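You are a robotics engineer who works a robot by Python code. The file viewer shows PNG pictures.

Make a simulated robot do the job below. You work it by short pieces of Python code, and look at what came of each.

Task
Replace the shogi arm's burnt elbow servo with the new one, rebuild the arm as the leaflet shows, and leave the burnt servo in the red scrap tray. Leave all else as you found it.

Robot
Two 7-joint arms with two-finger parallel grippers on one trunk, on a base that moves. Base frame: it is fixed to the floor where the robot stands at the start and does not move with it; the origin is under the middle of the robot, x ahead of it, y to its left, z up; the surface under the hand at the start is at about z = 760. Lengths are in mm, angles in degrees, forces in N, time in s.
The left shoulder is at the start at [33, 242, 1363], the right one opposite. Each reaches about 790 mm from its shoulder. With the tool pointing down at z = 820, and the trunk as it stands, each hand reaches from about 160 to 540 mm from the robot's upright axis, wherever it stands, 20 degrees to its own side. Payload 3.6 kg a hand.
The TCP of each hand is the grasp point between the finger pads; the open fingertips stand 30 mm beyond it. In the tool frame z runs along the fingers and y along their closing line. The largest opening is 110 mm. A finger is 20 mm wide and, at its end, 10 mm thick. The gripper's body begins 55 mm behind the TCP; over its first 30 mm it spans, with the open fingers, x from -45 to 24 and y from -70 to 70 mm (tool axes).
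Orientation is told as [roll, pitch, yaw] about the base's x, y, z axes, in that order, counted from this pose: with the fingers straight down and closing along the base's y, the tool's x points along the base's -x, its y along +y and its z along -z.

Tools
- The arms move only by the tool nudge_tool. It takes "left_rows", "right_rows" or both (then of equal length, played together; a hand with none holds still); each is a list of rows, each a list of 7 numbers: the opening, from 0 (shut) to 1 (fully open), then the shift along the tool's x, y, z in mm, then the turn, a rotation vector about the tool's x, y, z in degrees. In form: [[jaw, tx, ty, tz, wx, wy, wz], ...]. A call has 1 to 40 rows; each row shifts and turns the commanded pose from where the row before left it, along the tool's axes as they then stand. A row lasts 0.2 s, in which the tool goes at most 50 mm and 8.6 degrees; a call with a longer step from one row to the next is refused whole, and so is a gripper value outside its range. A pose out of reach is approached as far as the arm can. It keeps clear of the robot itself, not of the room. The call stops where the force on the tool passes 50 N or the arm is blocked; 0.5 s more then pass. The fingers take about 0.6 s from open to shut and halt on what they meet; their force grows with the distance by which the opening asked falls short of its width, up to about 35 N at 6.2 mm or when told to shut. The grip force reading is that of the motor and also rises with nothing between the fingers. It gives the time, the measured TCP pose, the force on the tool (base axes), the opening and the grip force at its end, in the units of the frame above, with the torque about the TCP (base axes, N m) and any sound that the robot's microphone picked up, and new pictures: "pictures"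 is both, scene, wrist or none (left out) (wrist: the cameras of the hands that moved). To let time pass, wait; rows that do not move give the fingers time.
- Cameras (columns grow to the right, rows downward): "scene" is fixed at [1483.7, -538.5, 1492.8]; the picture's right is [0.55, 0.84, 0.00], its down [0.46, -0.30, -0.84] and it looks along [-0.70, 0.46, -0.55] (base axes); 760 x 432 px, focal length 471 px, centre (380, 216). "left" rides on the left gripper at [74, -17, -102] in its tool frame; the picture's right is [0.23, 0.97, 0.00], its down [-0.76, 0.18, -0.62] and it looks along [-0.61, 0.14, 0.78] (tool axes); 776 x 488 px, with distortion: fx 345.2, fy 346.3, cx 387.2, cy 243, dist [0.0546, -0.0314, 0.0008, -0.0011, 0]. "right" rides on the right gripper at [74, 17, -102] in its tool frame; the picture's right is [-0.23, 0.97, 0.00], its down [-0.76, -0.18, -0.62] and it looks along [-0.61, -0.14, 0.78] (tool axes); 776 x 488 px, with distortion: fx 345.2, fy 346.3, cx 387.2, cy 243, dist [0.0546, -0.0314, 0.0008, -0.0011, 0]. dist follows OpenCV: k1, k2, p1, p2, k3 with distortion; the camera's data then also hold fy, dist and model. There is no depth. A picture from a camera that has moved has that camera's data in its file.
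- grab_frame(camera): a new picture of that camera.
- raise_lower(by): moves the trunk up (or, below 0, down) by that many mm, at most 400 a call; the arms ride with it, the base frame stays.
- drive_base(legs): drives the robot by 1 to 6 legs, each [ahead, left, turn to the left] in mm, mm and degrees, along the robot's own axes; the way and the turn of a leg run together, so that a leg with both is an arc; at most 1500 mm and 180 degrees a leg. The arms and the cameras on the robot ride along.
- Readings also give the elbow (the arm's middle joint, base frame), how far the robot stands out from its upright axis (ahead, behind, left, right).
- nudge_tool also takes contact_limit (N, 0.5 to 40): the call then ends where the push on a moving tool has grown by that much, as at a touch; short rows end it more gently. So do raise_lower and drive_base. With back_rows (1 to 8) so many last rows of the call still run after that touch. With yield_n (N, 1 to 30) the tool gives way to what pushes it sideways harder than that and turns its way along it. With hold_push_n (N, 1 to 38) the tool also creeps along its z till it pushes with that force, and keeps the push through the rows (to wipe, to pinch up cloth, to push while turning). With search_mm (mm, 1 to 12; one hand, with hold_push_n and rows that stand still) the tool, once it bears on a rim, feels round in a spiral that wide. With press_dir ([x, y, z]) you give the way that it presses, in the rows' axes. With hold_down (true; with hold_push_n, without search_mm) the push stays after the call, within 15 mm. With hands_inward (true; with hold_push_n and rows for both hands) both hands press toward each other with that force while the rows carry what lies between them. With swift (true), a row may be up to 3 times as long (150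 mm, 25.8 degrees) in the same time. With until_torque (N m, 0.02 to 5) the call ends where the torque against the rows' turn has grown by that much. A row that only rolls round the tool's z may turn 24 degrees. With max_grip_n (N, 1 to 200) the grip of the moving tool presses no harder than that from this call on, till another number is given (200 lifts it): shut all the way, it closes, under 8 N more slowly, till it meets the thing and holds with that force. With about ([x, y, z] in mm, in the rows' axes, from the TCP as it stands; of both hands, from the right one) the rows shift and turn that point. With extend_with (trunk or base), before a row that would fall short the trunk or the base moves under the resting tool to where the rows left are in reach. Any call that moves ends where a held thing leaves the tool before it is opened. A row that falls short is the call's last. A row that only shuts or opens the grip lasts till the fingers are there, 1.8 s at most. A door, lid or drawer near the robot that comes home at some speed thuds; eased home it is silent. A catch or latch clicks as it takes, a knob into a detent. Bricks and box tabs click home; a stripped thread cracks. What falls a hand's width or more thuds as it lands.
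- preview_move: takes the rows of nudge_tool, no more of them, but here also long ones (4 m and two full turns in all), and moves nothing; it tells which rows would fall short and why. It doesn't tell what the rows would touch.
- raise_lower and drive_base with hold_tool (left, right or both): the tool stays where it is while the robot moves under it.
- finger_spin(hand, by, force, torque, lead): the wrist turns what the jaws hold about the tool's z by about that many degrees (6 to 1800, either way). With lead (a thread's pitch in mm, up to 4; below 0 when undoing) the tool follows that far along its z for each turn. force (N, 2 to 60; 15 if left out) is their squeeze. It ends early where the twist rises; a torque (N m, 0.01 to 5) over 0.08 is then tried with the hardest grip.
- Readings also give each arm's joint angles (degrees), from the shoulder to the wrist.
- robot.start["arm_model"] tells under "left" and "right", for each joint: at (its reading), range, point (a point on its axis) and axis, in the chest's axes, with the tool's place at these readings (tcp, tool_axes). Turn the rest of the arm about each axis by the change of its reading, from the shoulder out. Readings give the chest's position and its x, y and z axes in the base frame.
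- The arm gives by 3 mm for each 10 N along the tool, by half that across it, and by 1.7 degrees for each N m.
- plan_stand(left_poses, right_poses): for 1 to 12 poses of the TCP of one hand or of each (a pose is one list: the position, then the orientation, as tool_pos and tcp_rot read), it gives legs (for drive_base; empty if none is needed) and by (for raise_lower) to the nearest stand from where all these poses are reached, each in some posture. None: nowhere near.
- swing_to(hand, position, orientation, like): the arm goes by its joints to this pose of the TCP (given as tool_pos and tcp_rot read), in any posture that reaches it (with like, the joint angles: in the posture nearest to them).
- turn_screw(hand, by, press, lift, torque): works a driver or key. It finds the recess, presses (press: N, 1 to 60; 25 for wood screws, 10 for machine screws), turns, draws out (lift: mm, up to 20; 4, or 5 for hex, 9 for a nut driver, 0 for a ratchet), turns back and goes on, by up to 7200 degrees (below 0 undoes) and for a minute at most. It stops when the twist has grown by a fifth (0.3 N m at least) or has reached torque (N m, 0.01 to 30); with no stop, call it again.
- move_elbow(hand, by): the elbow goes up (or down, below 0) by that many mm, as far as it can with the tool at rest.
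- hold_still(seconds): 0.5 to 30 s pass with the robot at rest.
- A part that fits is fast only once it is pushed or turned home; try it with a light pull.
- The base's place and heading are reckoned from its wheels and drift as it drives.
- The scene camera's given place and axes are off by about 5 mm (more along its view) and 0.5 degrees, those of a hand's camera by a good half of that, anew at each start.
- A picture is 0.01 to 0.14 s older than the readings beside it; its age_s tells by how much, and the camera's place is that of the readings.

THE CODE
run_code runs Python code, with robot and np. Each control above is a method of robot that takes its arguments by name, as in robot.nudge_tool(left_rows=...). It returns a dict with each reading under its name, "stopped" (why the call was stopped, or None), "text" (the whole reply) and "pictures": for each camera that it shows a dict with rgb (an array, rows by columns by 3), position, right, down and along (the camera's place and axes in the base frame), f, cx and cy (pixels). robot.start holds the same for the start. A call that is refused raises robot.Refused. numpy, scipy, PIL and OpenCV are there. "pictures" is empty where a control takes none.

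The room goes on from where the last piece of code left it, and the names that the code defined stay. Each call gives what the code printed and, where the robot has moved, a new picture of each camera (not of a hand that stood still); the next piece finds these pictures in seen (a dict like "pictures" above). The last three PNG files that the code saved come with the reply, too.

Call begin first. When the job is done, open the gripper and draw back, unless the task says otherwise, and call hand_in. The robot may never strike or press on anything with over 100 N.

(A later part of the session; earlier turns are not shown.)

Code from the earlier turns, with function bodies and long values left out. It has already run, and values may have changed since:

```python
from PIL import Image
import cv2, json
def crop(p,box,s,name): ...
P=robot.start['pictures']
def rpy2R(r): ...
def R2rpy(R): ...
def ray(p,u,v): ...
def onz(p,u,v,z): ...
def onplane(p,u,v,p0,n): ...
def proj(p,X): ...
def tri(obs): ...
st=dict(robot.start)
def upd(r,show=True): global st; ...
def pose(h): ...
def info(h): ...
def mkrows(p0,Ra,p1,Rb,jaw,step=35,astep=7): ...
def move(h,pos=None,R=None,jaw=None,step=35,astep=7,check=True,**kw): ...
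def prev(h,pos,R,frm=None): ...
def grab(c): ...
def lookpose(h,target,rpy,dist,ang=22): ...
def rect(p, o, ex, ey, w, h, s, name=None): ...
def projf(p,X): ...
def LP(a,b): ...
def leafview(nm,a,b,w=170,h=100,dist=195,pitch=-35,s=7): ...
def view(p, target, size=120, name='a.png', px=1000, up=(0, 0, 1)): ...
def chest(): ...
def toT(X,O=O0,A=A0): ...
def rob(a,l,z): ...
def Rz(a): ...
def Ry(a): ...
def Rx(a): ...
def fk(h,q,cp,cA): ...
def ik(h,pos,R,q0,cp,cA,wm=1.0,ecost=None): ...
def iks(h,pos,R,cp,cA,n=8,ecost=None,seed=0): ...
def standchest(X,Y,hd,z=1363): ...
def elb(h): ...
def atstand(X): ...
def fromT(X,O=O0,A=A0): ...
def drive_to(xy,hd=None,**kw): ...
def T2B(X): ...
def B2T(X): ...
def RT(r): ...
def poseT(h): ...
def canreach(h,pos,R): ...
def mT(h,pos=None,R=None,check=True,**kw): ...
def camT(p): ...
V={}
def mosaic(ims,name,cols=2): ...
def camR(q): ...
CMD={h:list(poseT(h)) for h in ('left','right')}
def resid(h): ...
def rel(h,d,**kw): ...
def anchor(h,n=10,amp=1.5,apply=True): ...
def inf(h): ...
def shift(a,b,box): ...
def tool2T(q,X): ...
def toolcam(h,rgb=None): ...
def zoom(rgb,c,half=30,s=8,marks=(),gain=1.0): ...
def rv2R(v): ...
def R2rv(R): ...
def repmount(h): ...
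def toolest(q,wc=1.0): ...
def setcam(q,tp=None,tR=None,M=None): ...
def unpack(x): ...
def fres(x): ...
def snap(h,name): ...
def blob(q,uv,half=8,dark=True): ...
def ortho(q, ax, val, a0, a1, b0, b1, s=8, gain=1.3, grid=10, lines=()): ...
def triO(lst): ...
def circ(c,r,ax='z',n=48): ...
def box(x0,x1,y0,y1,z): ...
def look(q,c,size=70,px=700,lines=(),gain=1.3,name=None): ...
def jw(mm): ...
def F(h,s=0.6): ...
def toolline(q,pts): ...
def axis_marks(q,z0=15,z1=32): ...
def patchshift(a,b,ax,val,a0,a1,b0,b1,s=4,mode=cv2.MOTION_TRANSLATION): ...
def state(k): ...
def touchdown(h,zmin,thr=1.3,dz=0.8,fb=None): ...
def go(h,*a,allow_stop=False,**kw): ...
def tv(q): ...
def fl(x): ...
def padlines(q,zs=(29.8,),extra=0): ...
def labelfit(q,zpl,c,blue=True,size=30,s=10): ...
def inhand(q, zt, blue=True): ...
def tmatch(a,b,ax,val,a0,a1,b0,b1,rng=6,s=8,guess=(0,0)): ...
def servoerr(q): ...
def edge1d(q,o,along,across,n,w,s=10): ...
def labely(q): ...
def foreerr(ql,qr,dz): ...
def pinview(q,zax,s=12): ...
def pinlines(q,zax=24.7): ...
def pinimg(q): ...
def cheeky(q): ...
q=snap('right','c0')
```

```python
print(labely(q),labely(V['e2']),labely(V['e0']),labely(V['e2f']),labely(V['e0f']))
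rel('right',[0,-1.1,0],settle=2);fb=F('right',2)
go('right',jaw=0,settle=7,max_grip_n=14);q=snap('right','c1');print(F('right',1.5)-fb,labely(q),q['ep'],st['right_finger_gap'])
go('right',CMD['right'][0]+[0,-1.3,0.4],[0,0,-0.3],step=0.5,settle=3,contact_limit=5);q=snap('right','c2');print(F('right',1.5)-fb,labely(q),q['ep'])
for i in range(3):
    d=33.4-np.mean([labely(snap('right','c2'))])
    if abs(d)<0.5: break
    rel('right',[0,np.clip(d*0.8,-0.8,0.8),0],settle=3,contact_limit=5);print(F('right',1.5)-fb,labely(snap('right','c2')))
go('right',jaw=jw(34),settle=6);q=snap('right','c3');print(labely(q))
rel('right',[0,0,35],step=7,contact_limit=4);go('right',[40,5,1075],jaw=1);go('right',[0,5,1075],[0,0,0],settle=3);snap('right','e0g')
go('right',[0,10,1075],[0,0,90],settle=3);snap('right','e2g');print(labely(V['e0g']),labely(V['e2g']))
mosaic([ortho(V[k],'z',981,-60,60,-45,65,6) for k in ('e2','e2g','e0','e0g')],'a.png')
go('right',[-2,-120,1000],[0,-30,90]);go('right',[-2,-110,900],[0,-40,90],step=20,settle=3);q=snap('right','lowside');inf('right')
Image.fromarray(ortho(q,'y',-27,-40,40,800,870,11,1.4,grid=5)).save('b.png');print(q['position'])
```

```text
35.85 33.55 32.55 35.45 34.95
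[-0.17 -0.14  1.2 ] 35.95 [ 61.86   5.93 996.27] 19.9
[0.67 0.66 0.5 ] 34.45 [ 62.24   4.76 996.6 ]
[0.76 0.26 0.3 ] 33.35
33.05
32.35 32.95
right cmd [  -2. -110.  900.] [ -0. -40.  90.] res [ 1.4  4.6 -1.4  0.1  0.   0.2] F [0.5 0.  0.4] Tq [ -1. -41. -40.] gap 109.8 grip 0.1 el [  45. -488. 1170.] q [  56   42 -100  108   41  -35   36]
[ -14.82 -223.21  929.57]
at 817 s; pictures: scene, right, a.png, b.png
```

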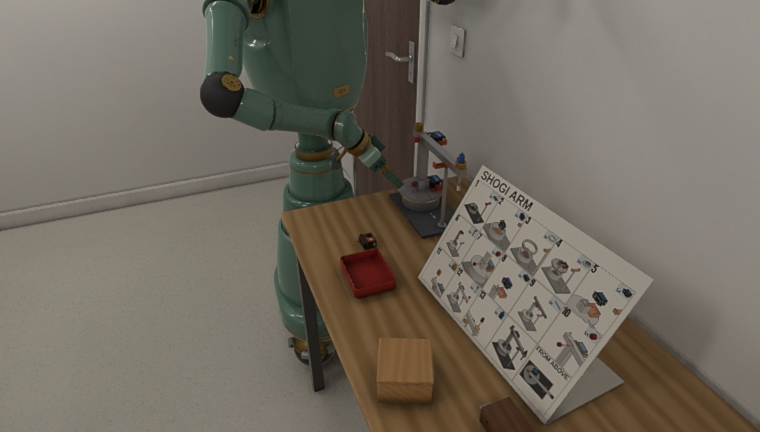

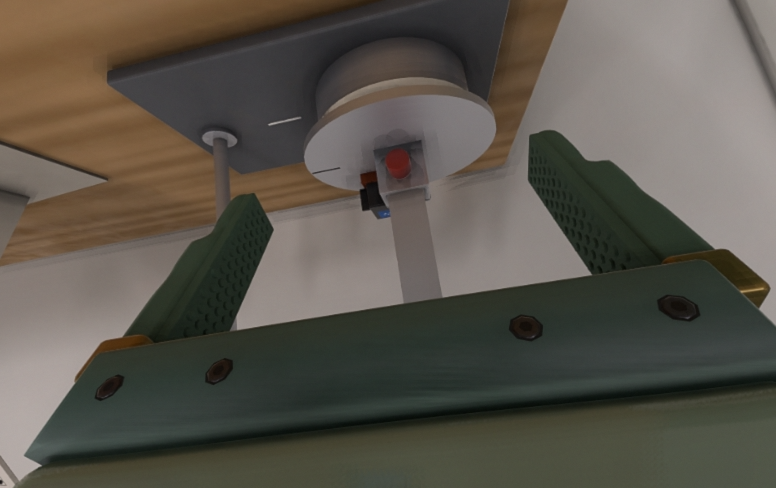

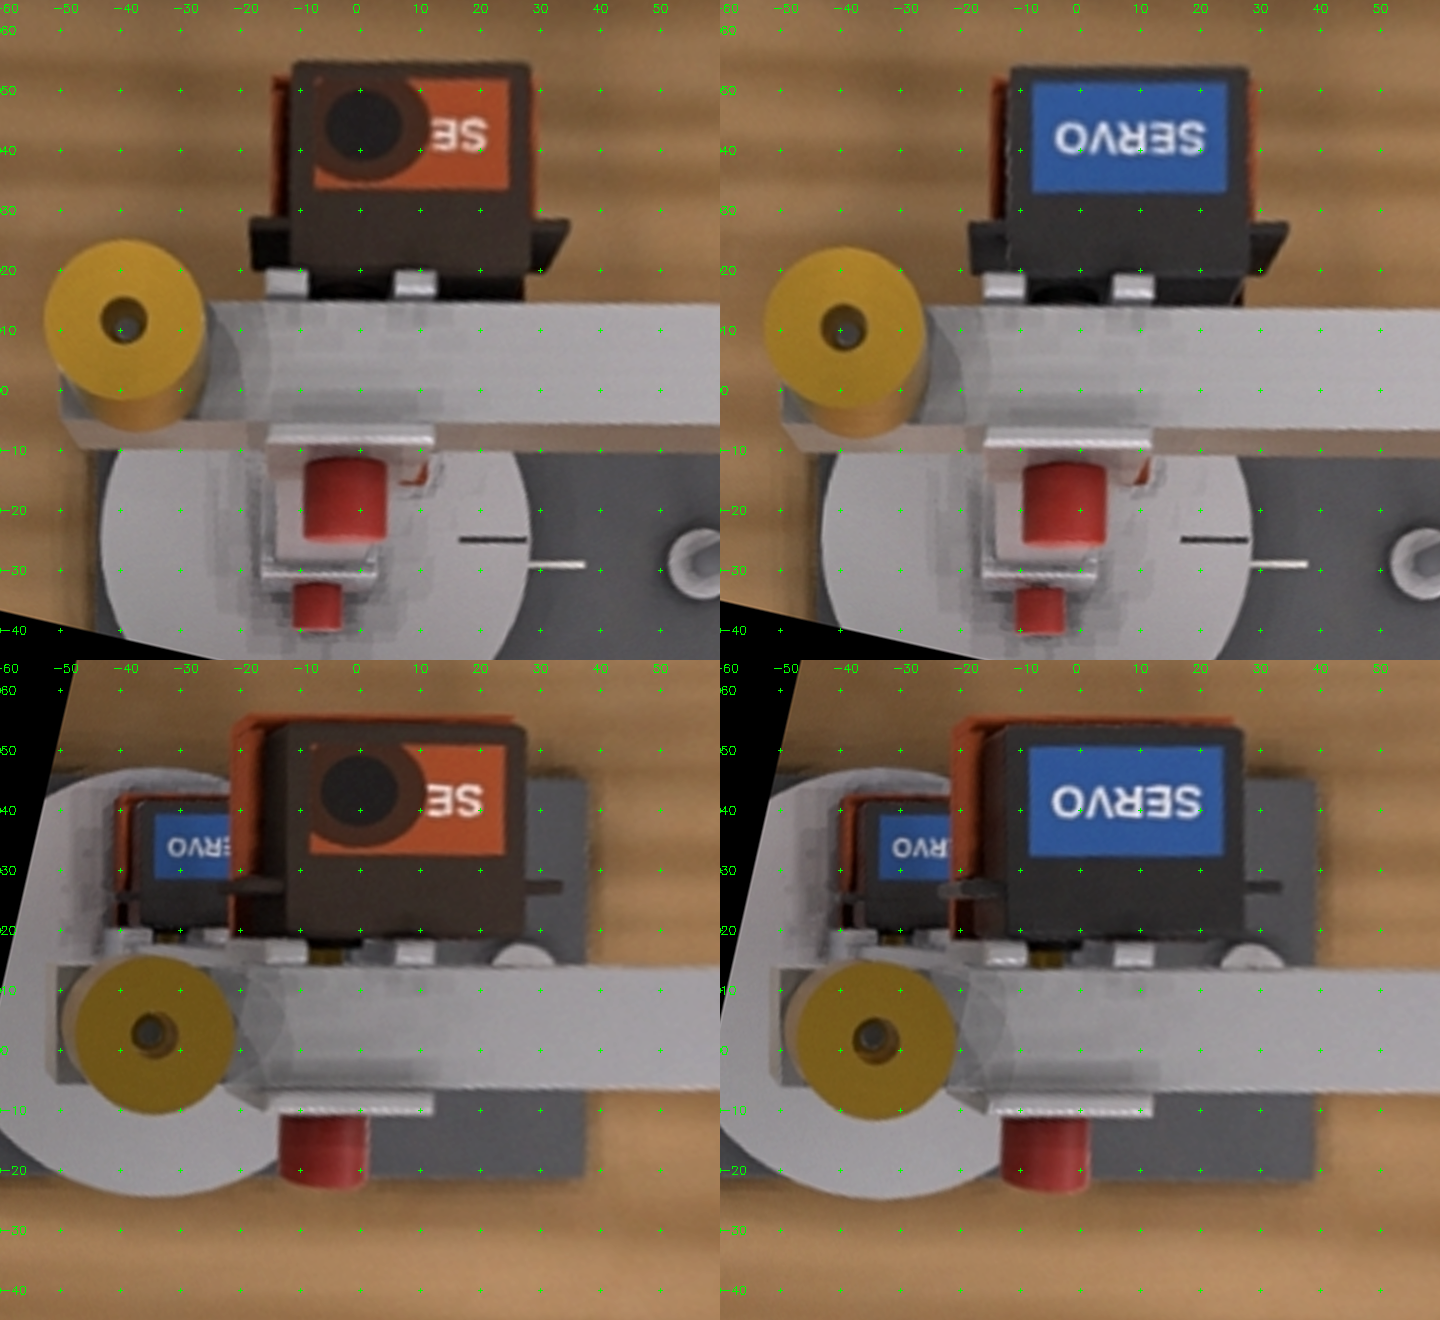

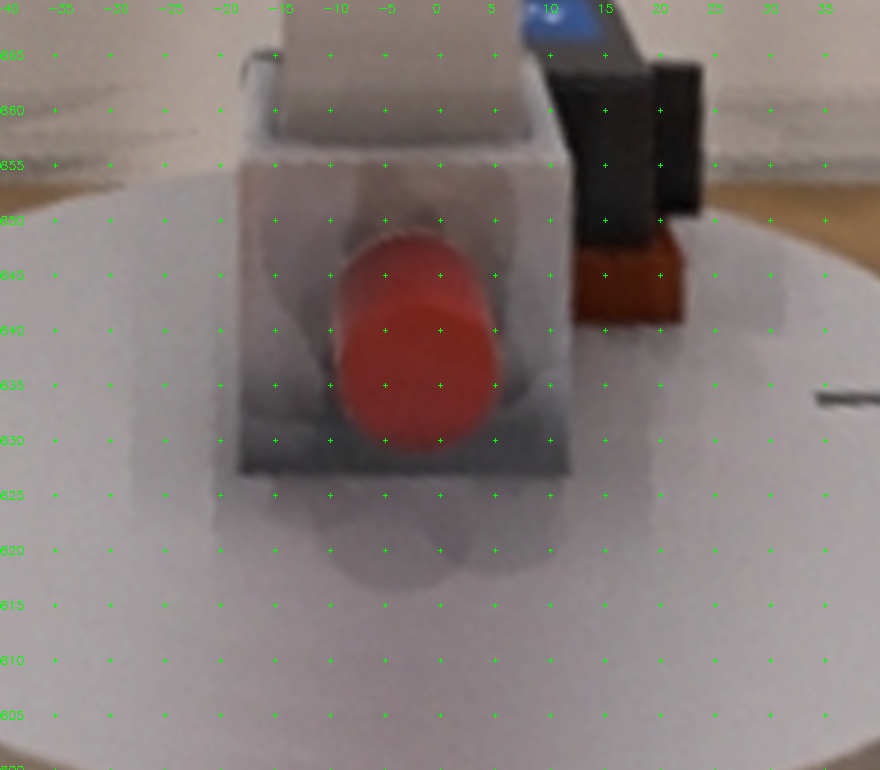

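```python
go('right',[-2,-100,885],[0,-35,90],jaw=0,settle=6,max_grip_n=15);anchor('right',10)
go('right',[-2,-72,858],[0,-35,90],step=8,settle=2,contact_limit=4)
go('right',[-2,-58,856.3],step=4,settle=2,contact_limit=4);q=snap('right','lp0');inf('right');print(q['ep']);fb=F('right',3)
for y in np.arange(-56,-49.5,0.7):
    go('right',[-2,y,856.3],step=1.5,settle=2,contact_limit=5);f=F('right',1.5)-fb;q=snap('right','lp1');print(round(y,1),q['ep'],f)
    if f[1]<-1.8 or abs(f[2])>2.5: break
go('right',[-2,-70,858],step=3);go('right',[-2,-110,900],[0,-40,90],jaw=1);go('right',[-2,-120,1000],[0,-30,90]);go('right',[-2,-60,1070],[0,0,90]);go('right',[0,10,1075],settle=3);snap('right','e2h')
for a,b in (('e2','e2h'),('e2b','e2h')):
    print('pin',tmatch(V[a],V[b],'z',836,-12,8,-32,-20,rng=3,s=10),'socket',tmatch(V[a],V[b],'z',849,-22,-10,-16,-6,rng=3,s=10),'mark',tmatch(V[a],V[b],'z',819,35,70,-8,14,rng=3,s=10),'post',tmatch(V[a],V[b],'z',770,120,155,-15,20,rng=3),'elbow pin',tmatch(V[a],V[b],'z',971,-12,8,-28,-16,rng=3),'cheek',tmatch(V[a],V[b],'z',983,-20,14,-11,-4,rng=3))
mosaic([ortho(V[k],'z',981,-60,60,-45,65,6) for k in ('e2','e2h')]+[ortho(V[k],'z',836,-35,31,-40,20,11,1.4,grid=5) for k in ('e2','e2h')],'a.png')
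```

```text
anchor mean [ 1.39  2.62 -0.34  0.17 -0.07 -0.03] sd [0.42 0.66 0.67 0.09 0.13 0.11]
right cmd [ -2.  -58.  856.3] [  0. -35.  90.] res [ 0.7  0.2  0.3  0.2  0.1 -0. ] F [-0.7  0.4  0.5] Tq [10.  2.  0.] gap 0.0 grip 20.9 el [  39. -421. 1149.] q [  57   28 -103   94   46  -37   35]
[ -1.68 -57.68 855.89]
-56.0 [ -2.06 -55.76 855.82] [0.5  0.52 0.4 ]
-55.3 [ -1.88 -55.11 855.89] [ 0.64  0.34 -0.3 ]
-54.6 [ -1.88 -54.88 855.89] [0.16 0.65 1.  ]
-53.9 [ -2.29 -53.99 855.49] [ 0.2   0.45 -0.5 ]
-53.2 [ -2.32 -53.14 855.65] [0.18 0.55 0.3 ]
-52.5 [ -1.78 -52.73 855.12] [ 0.17 -0.78 -1.2 ]
-51.8 [ -1.53 -52.4  855.45] [-0.46  0.21 -0.2 ]
-51.1 [ -1.69 -51.45 856.15] [ 0.8   0.07 -0.3 ]
-50.4 [ -1.69 -51.19 856.15] [0.31 0.89 0.3 ]
-49.7 [ -1.74 -49.5  856.45] [-0.78 -3.03 -0.4 ]
pin (array([ 0.2, -0.4]), 0.99) socket (array([-0.2, -0.4]), 0.98) mark (array([-0.4, -0.6]), 1.0) post (array([-0.62, -0.75]), 1.0) elbow pin (array([ 0.25, -0.88]), 0.99) cheek (array([ 0.  , -0.75]), 0.98)
pin (array([ 0.4, -1. ]), 0.99) socket (array([ 0.1, -1.1]), 0.97) mark (array([ 0.2, -1.1]), 1.0) post (array([ 0.38, -1.12]), 0.99) elbow pin (array([-0.12, -1.12]), 0.99) cheek (array([ 0.12, -1.38]), 0.99)
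at 865 s; pictures: scene, right, a.png
```

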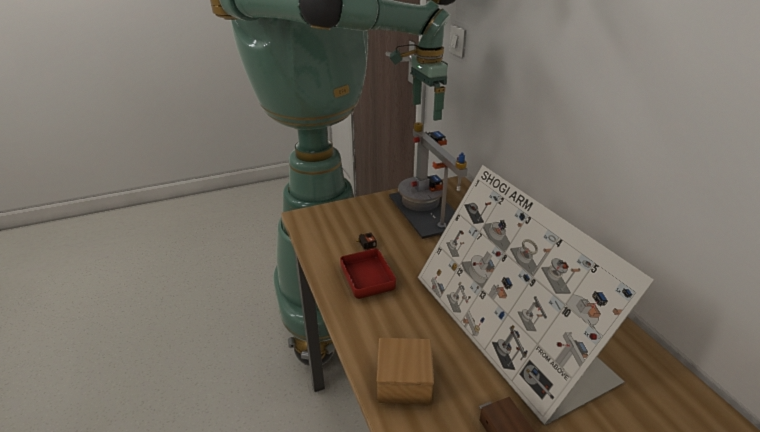

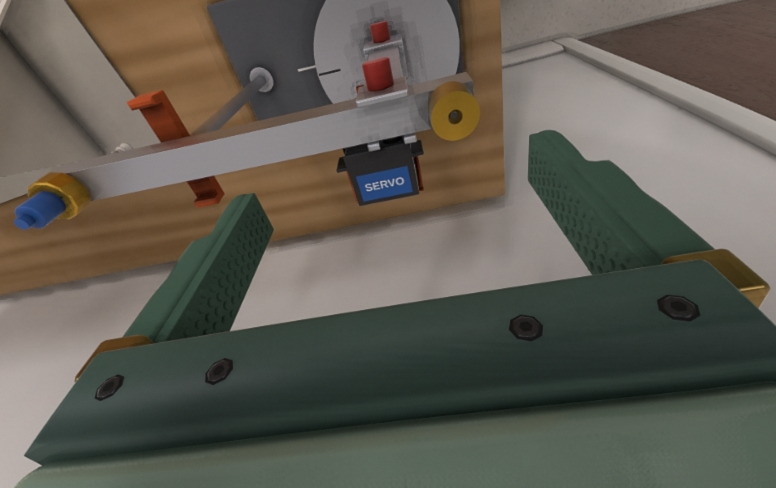

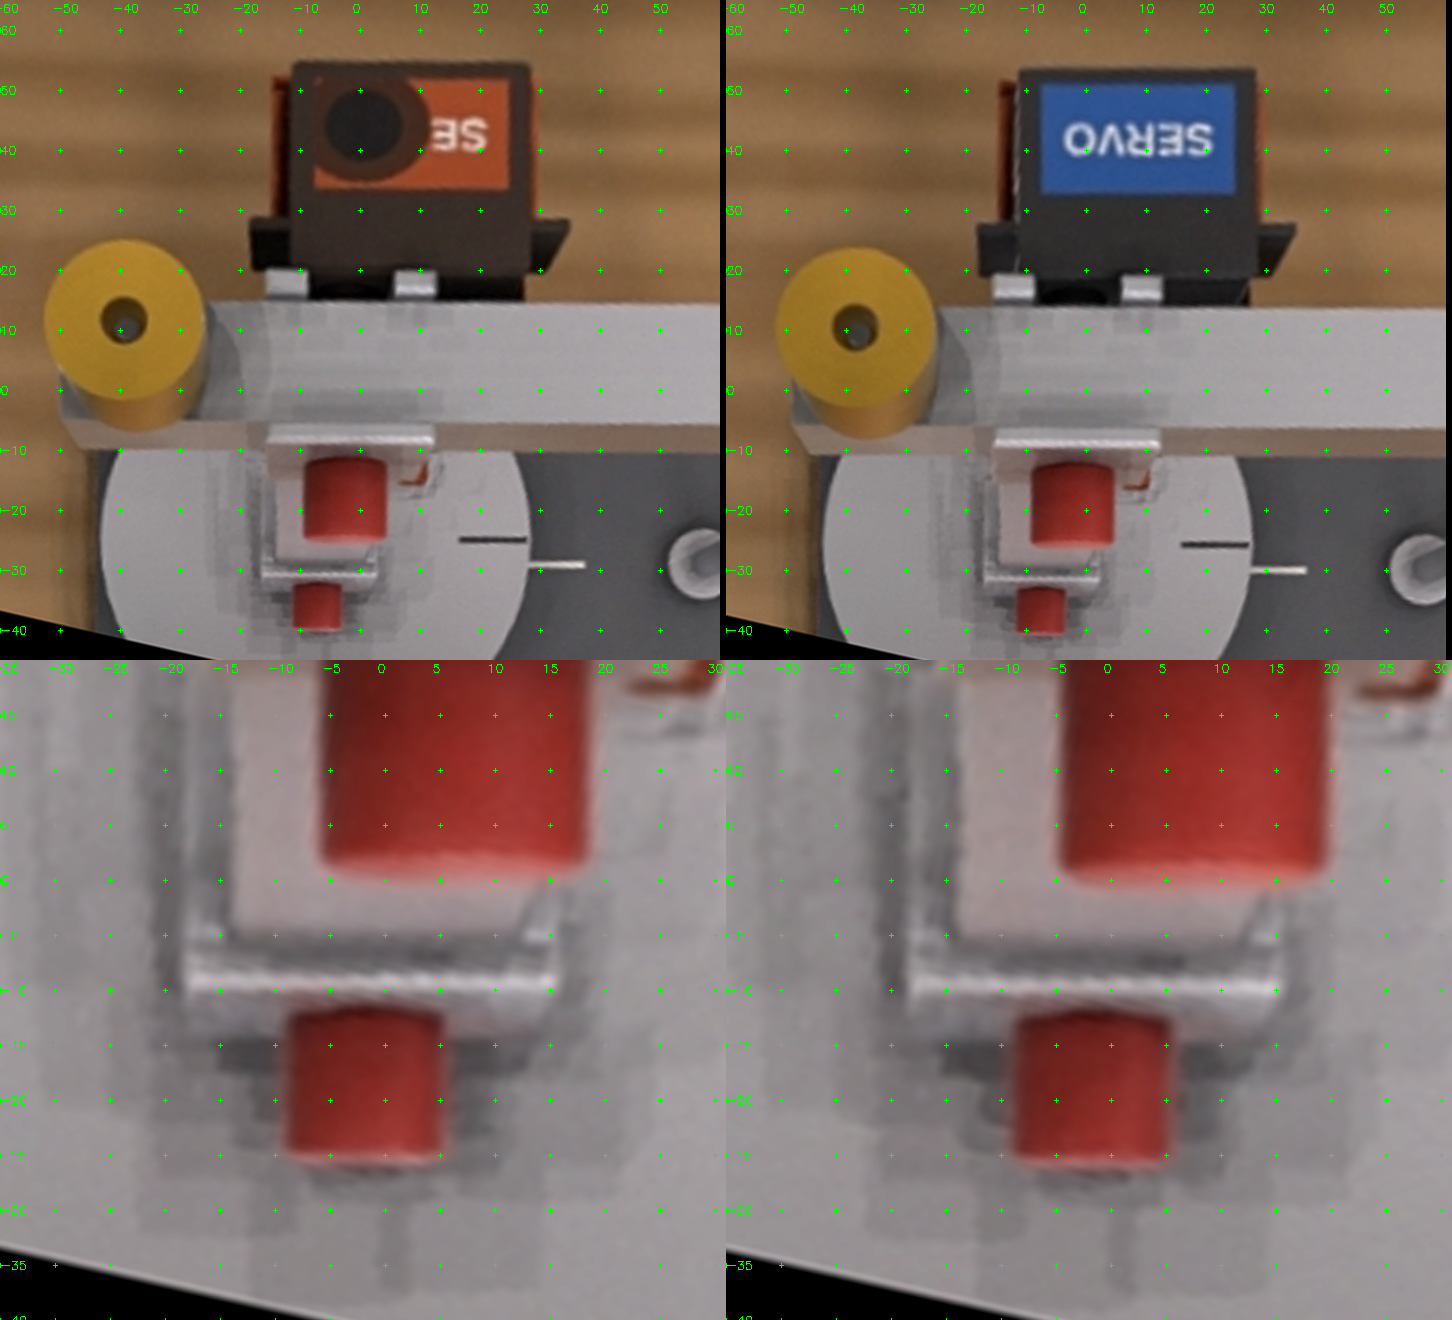

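```python
go('right',[40,-150,1040],[0,0,85]);go('right',[185,-250,900],[0,0,80],settle=3);q=snap('right','tray0');inf('right')
Image.fromarray(ortho(q,'z',785,80,330,-330,-160,5,1.4)).save('a.png')
go('right',[120,-200,840],[0,0,90],jaw=jw(54),settle=3);q=snap('right','old1');inf('right');print(q['ep'])
Image.fromarray(ortho(q,'z',780,80,160,-245,-170,10,1.8,grid=5)).save('b.png')
```

```text
right cmd [ 185. -250.  900.] [ 0.  0. 80.] res [ 1.5 -0.1  0.   0.2 -0.   0.1] F [-0.2  1.1  0.7] Tq [-15. -24.  10.] gap 110.0 grip 0.0 el [  76. -471. 1238.] q [  75   42 -107   81  100  -70   10]
right cmd [ 120. -200.  840.] [ 0.  0. 90.] res [-1.7 -0.8  3.2  0.2 -0.   0. ] F [0.1 0.1 0.9] Tq [-43.  11.   0.] gap 77.9 grip 0.1 el [  69. -428. 1205.] q [  70   33 -110   81   90  -65   13]
[ 119.03 -200.71  842.1 ]
at 871 s; pictures: scene, right, a.png, b.png
```

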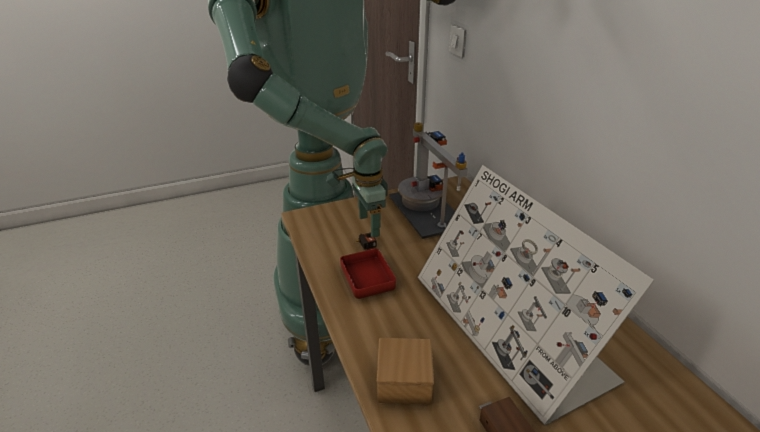

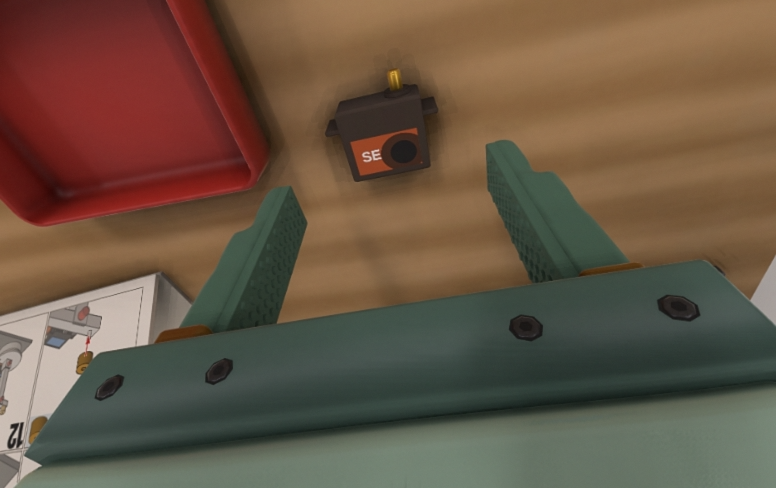

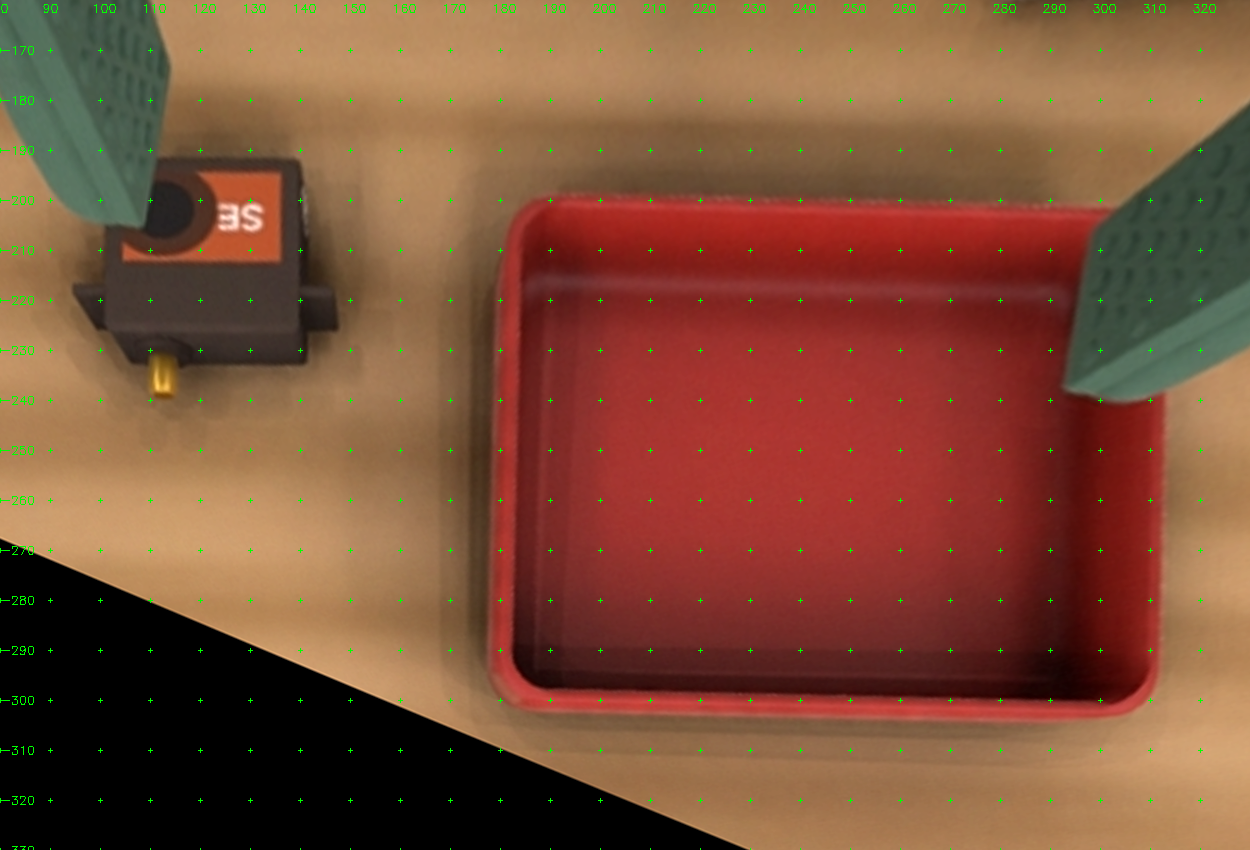

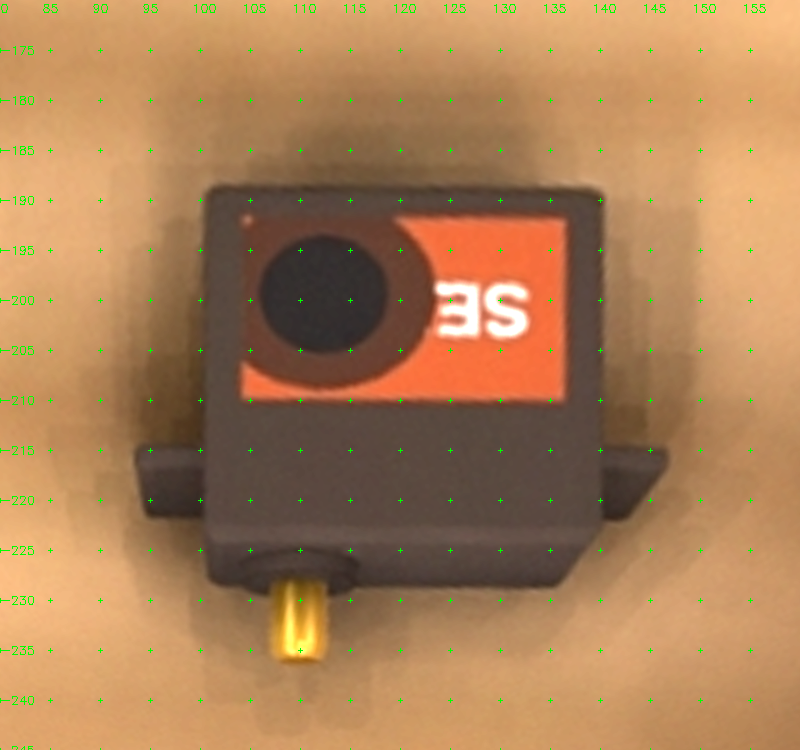

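```python
go('right',jaw=jw(54),settle=6,max_grip_n=20)
go('right',[120.8,-200.5,799],step=8,settle=3,contact_limit=5);q=snap('right','old2');inf('right');print(q['ep'])
go('right',jaw=0,settle=7,max_grip_n=20);inf('right')
rel('right',[0,0,55],step=8);go('right',[240,-243,854],[0,0,89],step=14,settle=1)
go('right',[240,-243,808],step=8,settle=2,contact_limit=5);inf('right')
print(touchdown('right',797,thr=1.8,dz=0.8))
snap('right','in_tray');print(st['right_finger_gap'])
```

```text
right cmd [ 120.8 -200.5  799. ] [ 0.  0. 90.] res [0.3 1.1 0.7 0.1 0.1 0. ] F [ 0.5  0.5 -0.3] Tq [-10.  -2.  10.] gap 54.7 grip 0.0 el [  57. -415. 1177.] q [  64   29 -109   72   88  -61    7]
[ 120.99 -199.69  799.7 ]
right cmd [ 120.8 -200.5  799. ] [ 0.  0. 90.] res [ 0.4  0.7  0.8  0.1  0.2 -0.2] F [-0.9  0.7 -0.8] Tq [-13. -34.   0.] gap 39.2 grip 20.6 el [  57. -415. 1177.] q [  64   29 -109   72   89  -61    7]
right cmd [ 240. -243.  808.] [ 0.  0. 89.] res [-0.4 -0.3  1.3 -0.1  0.1 -0.1] F [-0.4 -0.4 -0.8] Tq [-10.  -2.  10.] gap 39.2 grip 20.8 el [  47. -382. 1164.] q [ 62  23 -98  37 106 -64 -28]
  z 807.2 [0.78 0.17 0.1 ]
  z 806.4 [ 1.15  0.35 -0.4 ]
  z 805.6 [ 0.38 -0.33 -0.2 ]
  z 804.8 [-0.13 -0.34 -0.6 ]
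  z 804.0 [ 0.2  -0.47 -0.9 ]
  z 803.2 [ 0.85 -1.56  0.5 ]
  z 802.4 [1.49 0.22 0.8 ]
  z 801.6 [ 0.33 -1.98  1.8 ]
  z 800.8 [0.08 0.12 5.1 ]
True
39.2
at 899 s; pictures: scene, right
```

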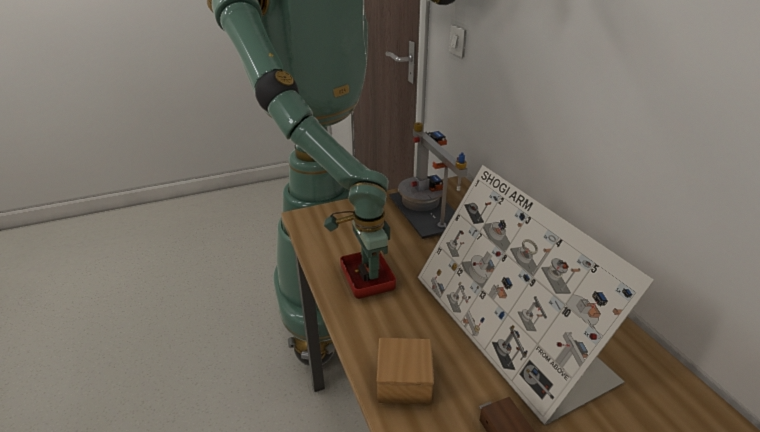

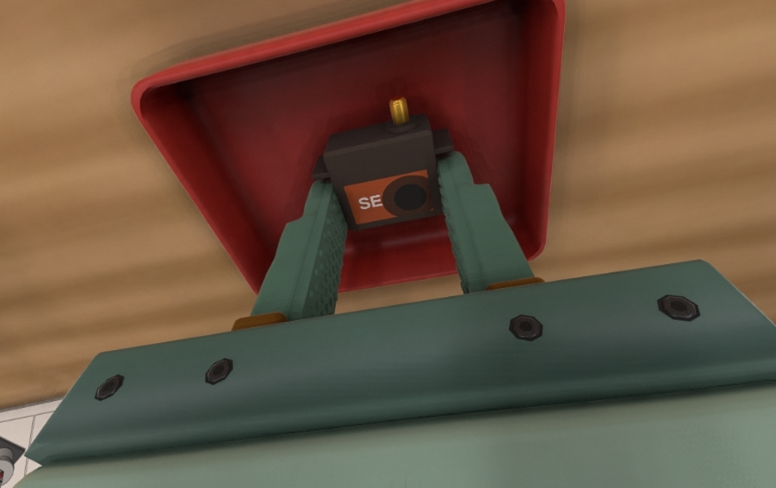

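```python
rel('right',[0,0,0.8],settle=1);go('right',jaw=jw(56),settle=6);rel('right',[0,0,70],step=12)
go('right',[185,-250,900],[0,0,80],jaw=1,settle=3,max_grip_n=200);snap('right','tray1')
go('right',[60,-120,1075],[0,-15,88],settle=3);snap('right','fin_arm')
go('right',[60,-260,1130],[0,0,70],settle=3);go('left',jaw=1,settle=5);inf('right');inf('left')
r=upd(robot.hold_still(seconds=5));print(r['text'])
s1=grab('scene')
a=np.array(P['scene']['rgb'])[100:432,270:680];b=np.array(s1['rgb'])[100:432,270:680]
mosaic([cv2.resize(a,None,fx=2,fy=2,interpolation=cv2.INTER_CUBIC),cv2.resize(b,None,fx=2,fy=2,interpolation=cv2.INTER_CUBIC)],'a.png')
look(V['fin_arm'],[75,0,930],330,1000,name='b.png')
Image.fromarray(ortho(V['tray1'],'z',785,150,330,-330,-180,4,1.4)).save('c.png')
```

```text
right cmd [  60. -260. 1130.] [ 0.  0. 70.] res [-0.4 -1.3  0.6  0.2  0.  -0.3] F [-0.3 -0.2  0. ] Tq [ 16. -27. -10.] gap 109.9 grip 0.1 el [  58. -550. 1362.] q [ 107   57 -107  128  123  -98   56]
left cmd [ 190.   65. 1390.] [  0. -45.   0.] res [ 0.3  0.1  1.4  0.1 -0.1 -0. ] F [ 0.6 -0.2 -0.2] Tq [-24.  15.   0.] gap 110.2 grip 0.0 el [-143.  116. 1322.] q [  88   -6  -29   65   71 -117   52]
t: 916.4
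left_tool_pos: [772.8, 201.2, 1391.4]
left_tcp_rot: [0.1, -45.1, -12.4]
left_force: [-0.1, -0.1, -0.6]
left_mean force: [-0.16, 0.07, -0.06]
left_torque: [0.01, 0.0, 0.0]
left_finger_gap: 110.2
left_grip_force: 0.1
left_joint angles: [87.7, -6.3, -29.0, 64.8, 71.4, -117.4, 52.4]
left_elbow: [458.1, 321.3, 1322.2]
right_tool_pos: [575.6, -90.0, 1130.6]
right_tcp_rot: [0.1, -0.2, 57.4]
right_force: [-0.2, -1.6, 0.6]
right_mean force: [0.05, -0.05, -0.06]
right_torque: [0.01, 0.0, 0.0]
right_finger_gap: 109.9
right_grip_force: 0.0
right_joint angles: [106.7, 57.4, -106.6, 127.5, 122.7, -97.8, 56.2]
right_elbow: [513.0, -371.4, 1362.5]
trunk travel left (down, up): [-437.0, 326.0]
robot x, y, heading: [166.1, 45.5, 15.0]
stands out: [677.0, 321.0, 300.0, 557.0]
chest position: [188.6, 48.8, 1325.8]
chest axes: [[0.9647, 0.258, -0.0523], [-0.2583, 0.9661, 0.0001], [0.0506, 0.0134, 0.9986]]
at 916 s; pictures: scene, right, left, a.png, b.png, c.png
```

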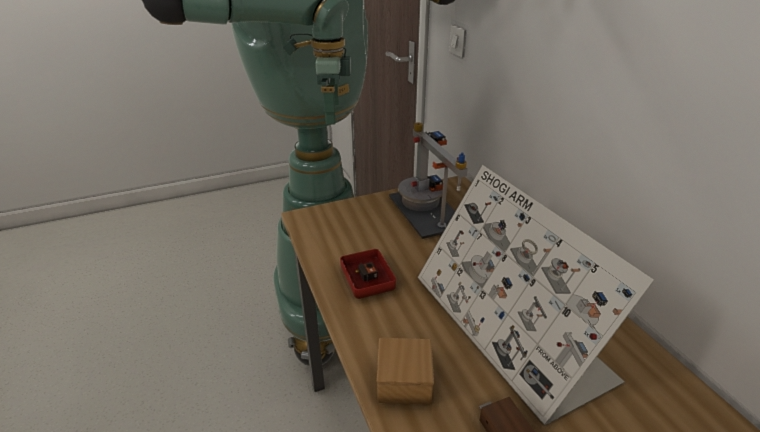

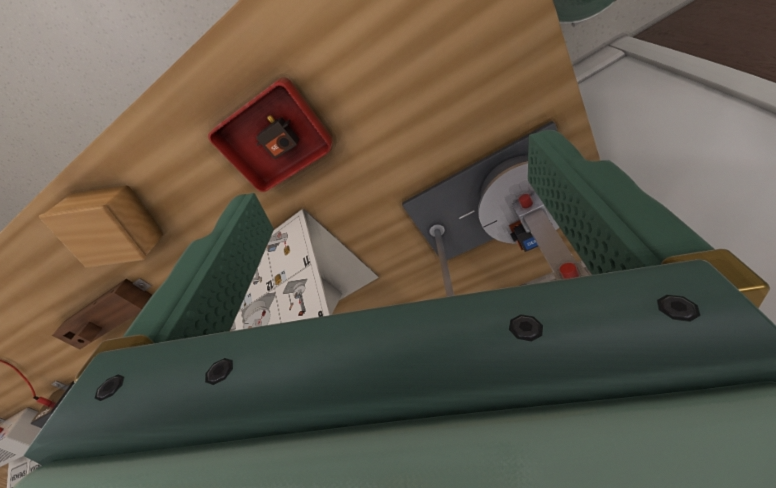

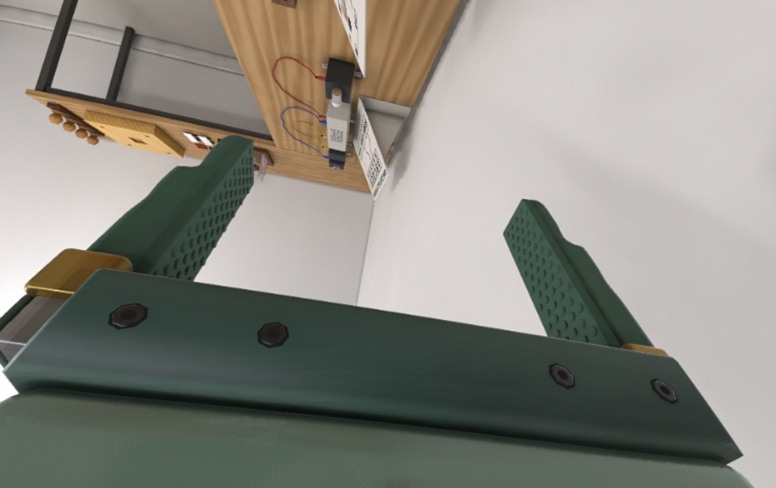

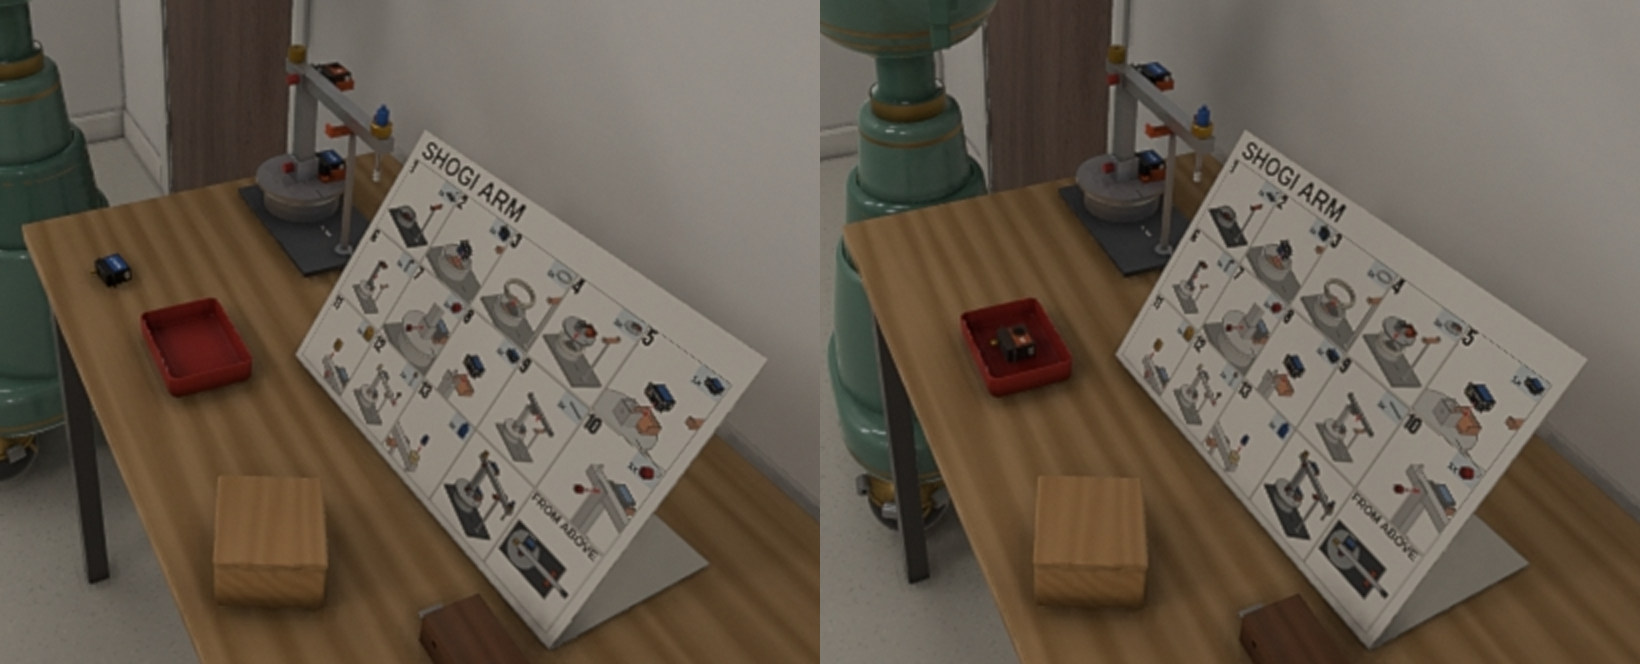

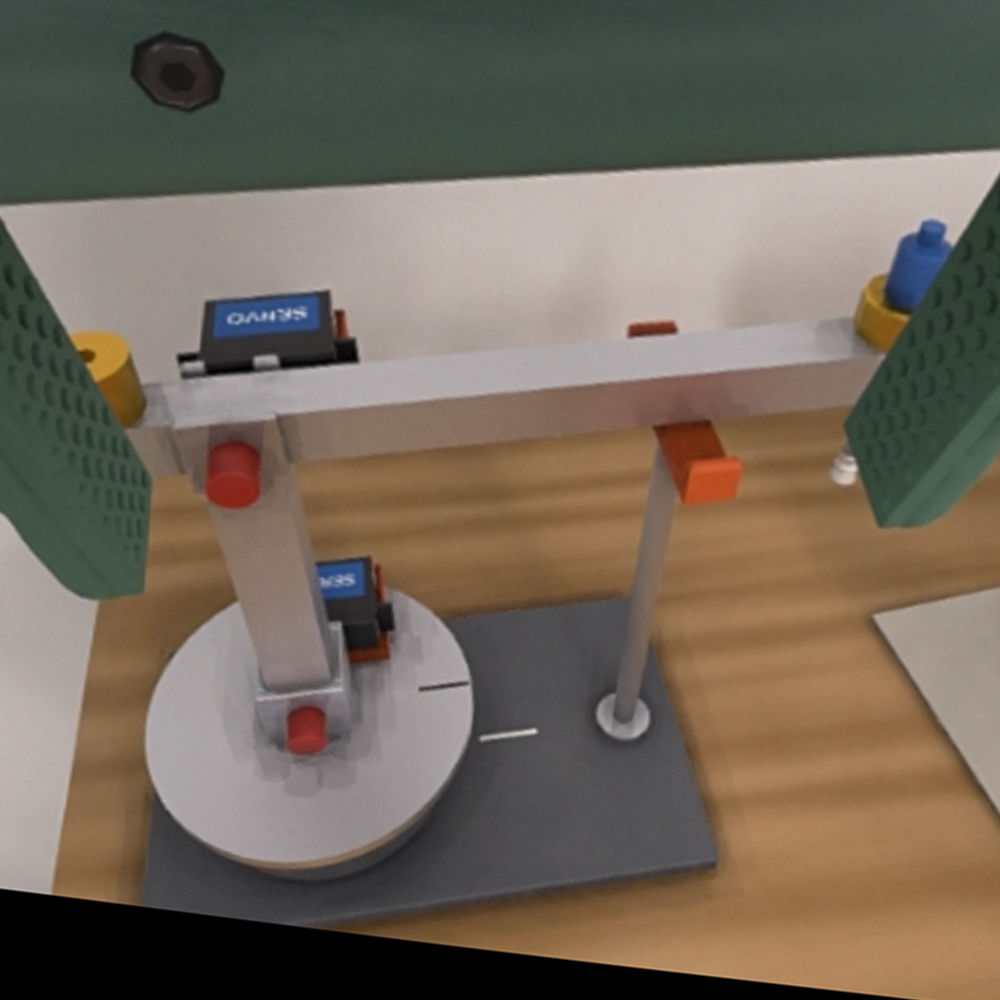

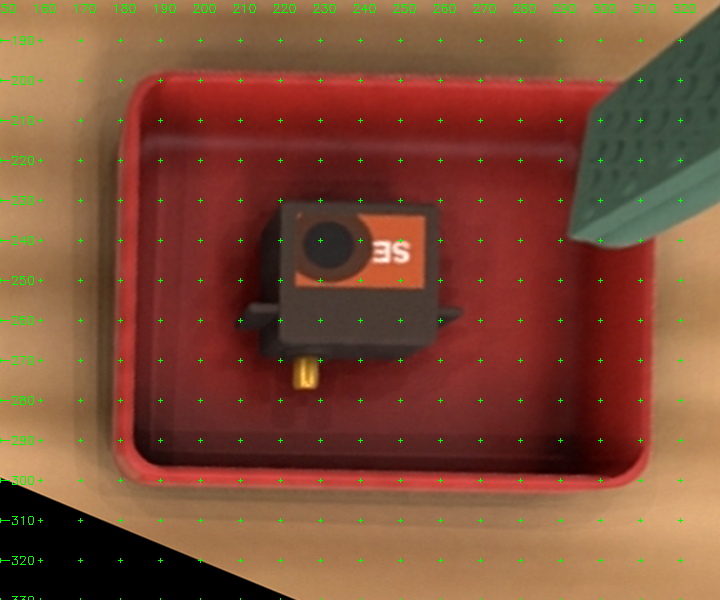

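Request:
hand_in()

```text
Handed in.
```

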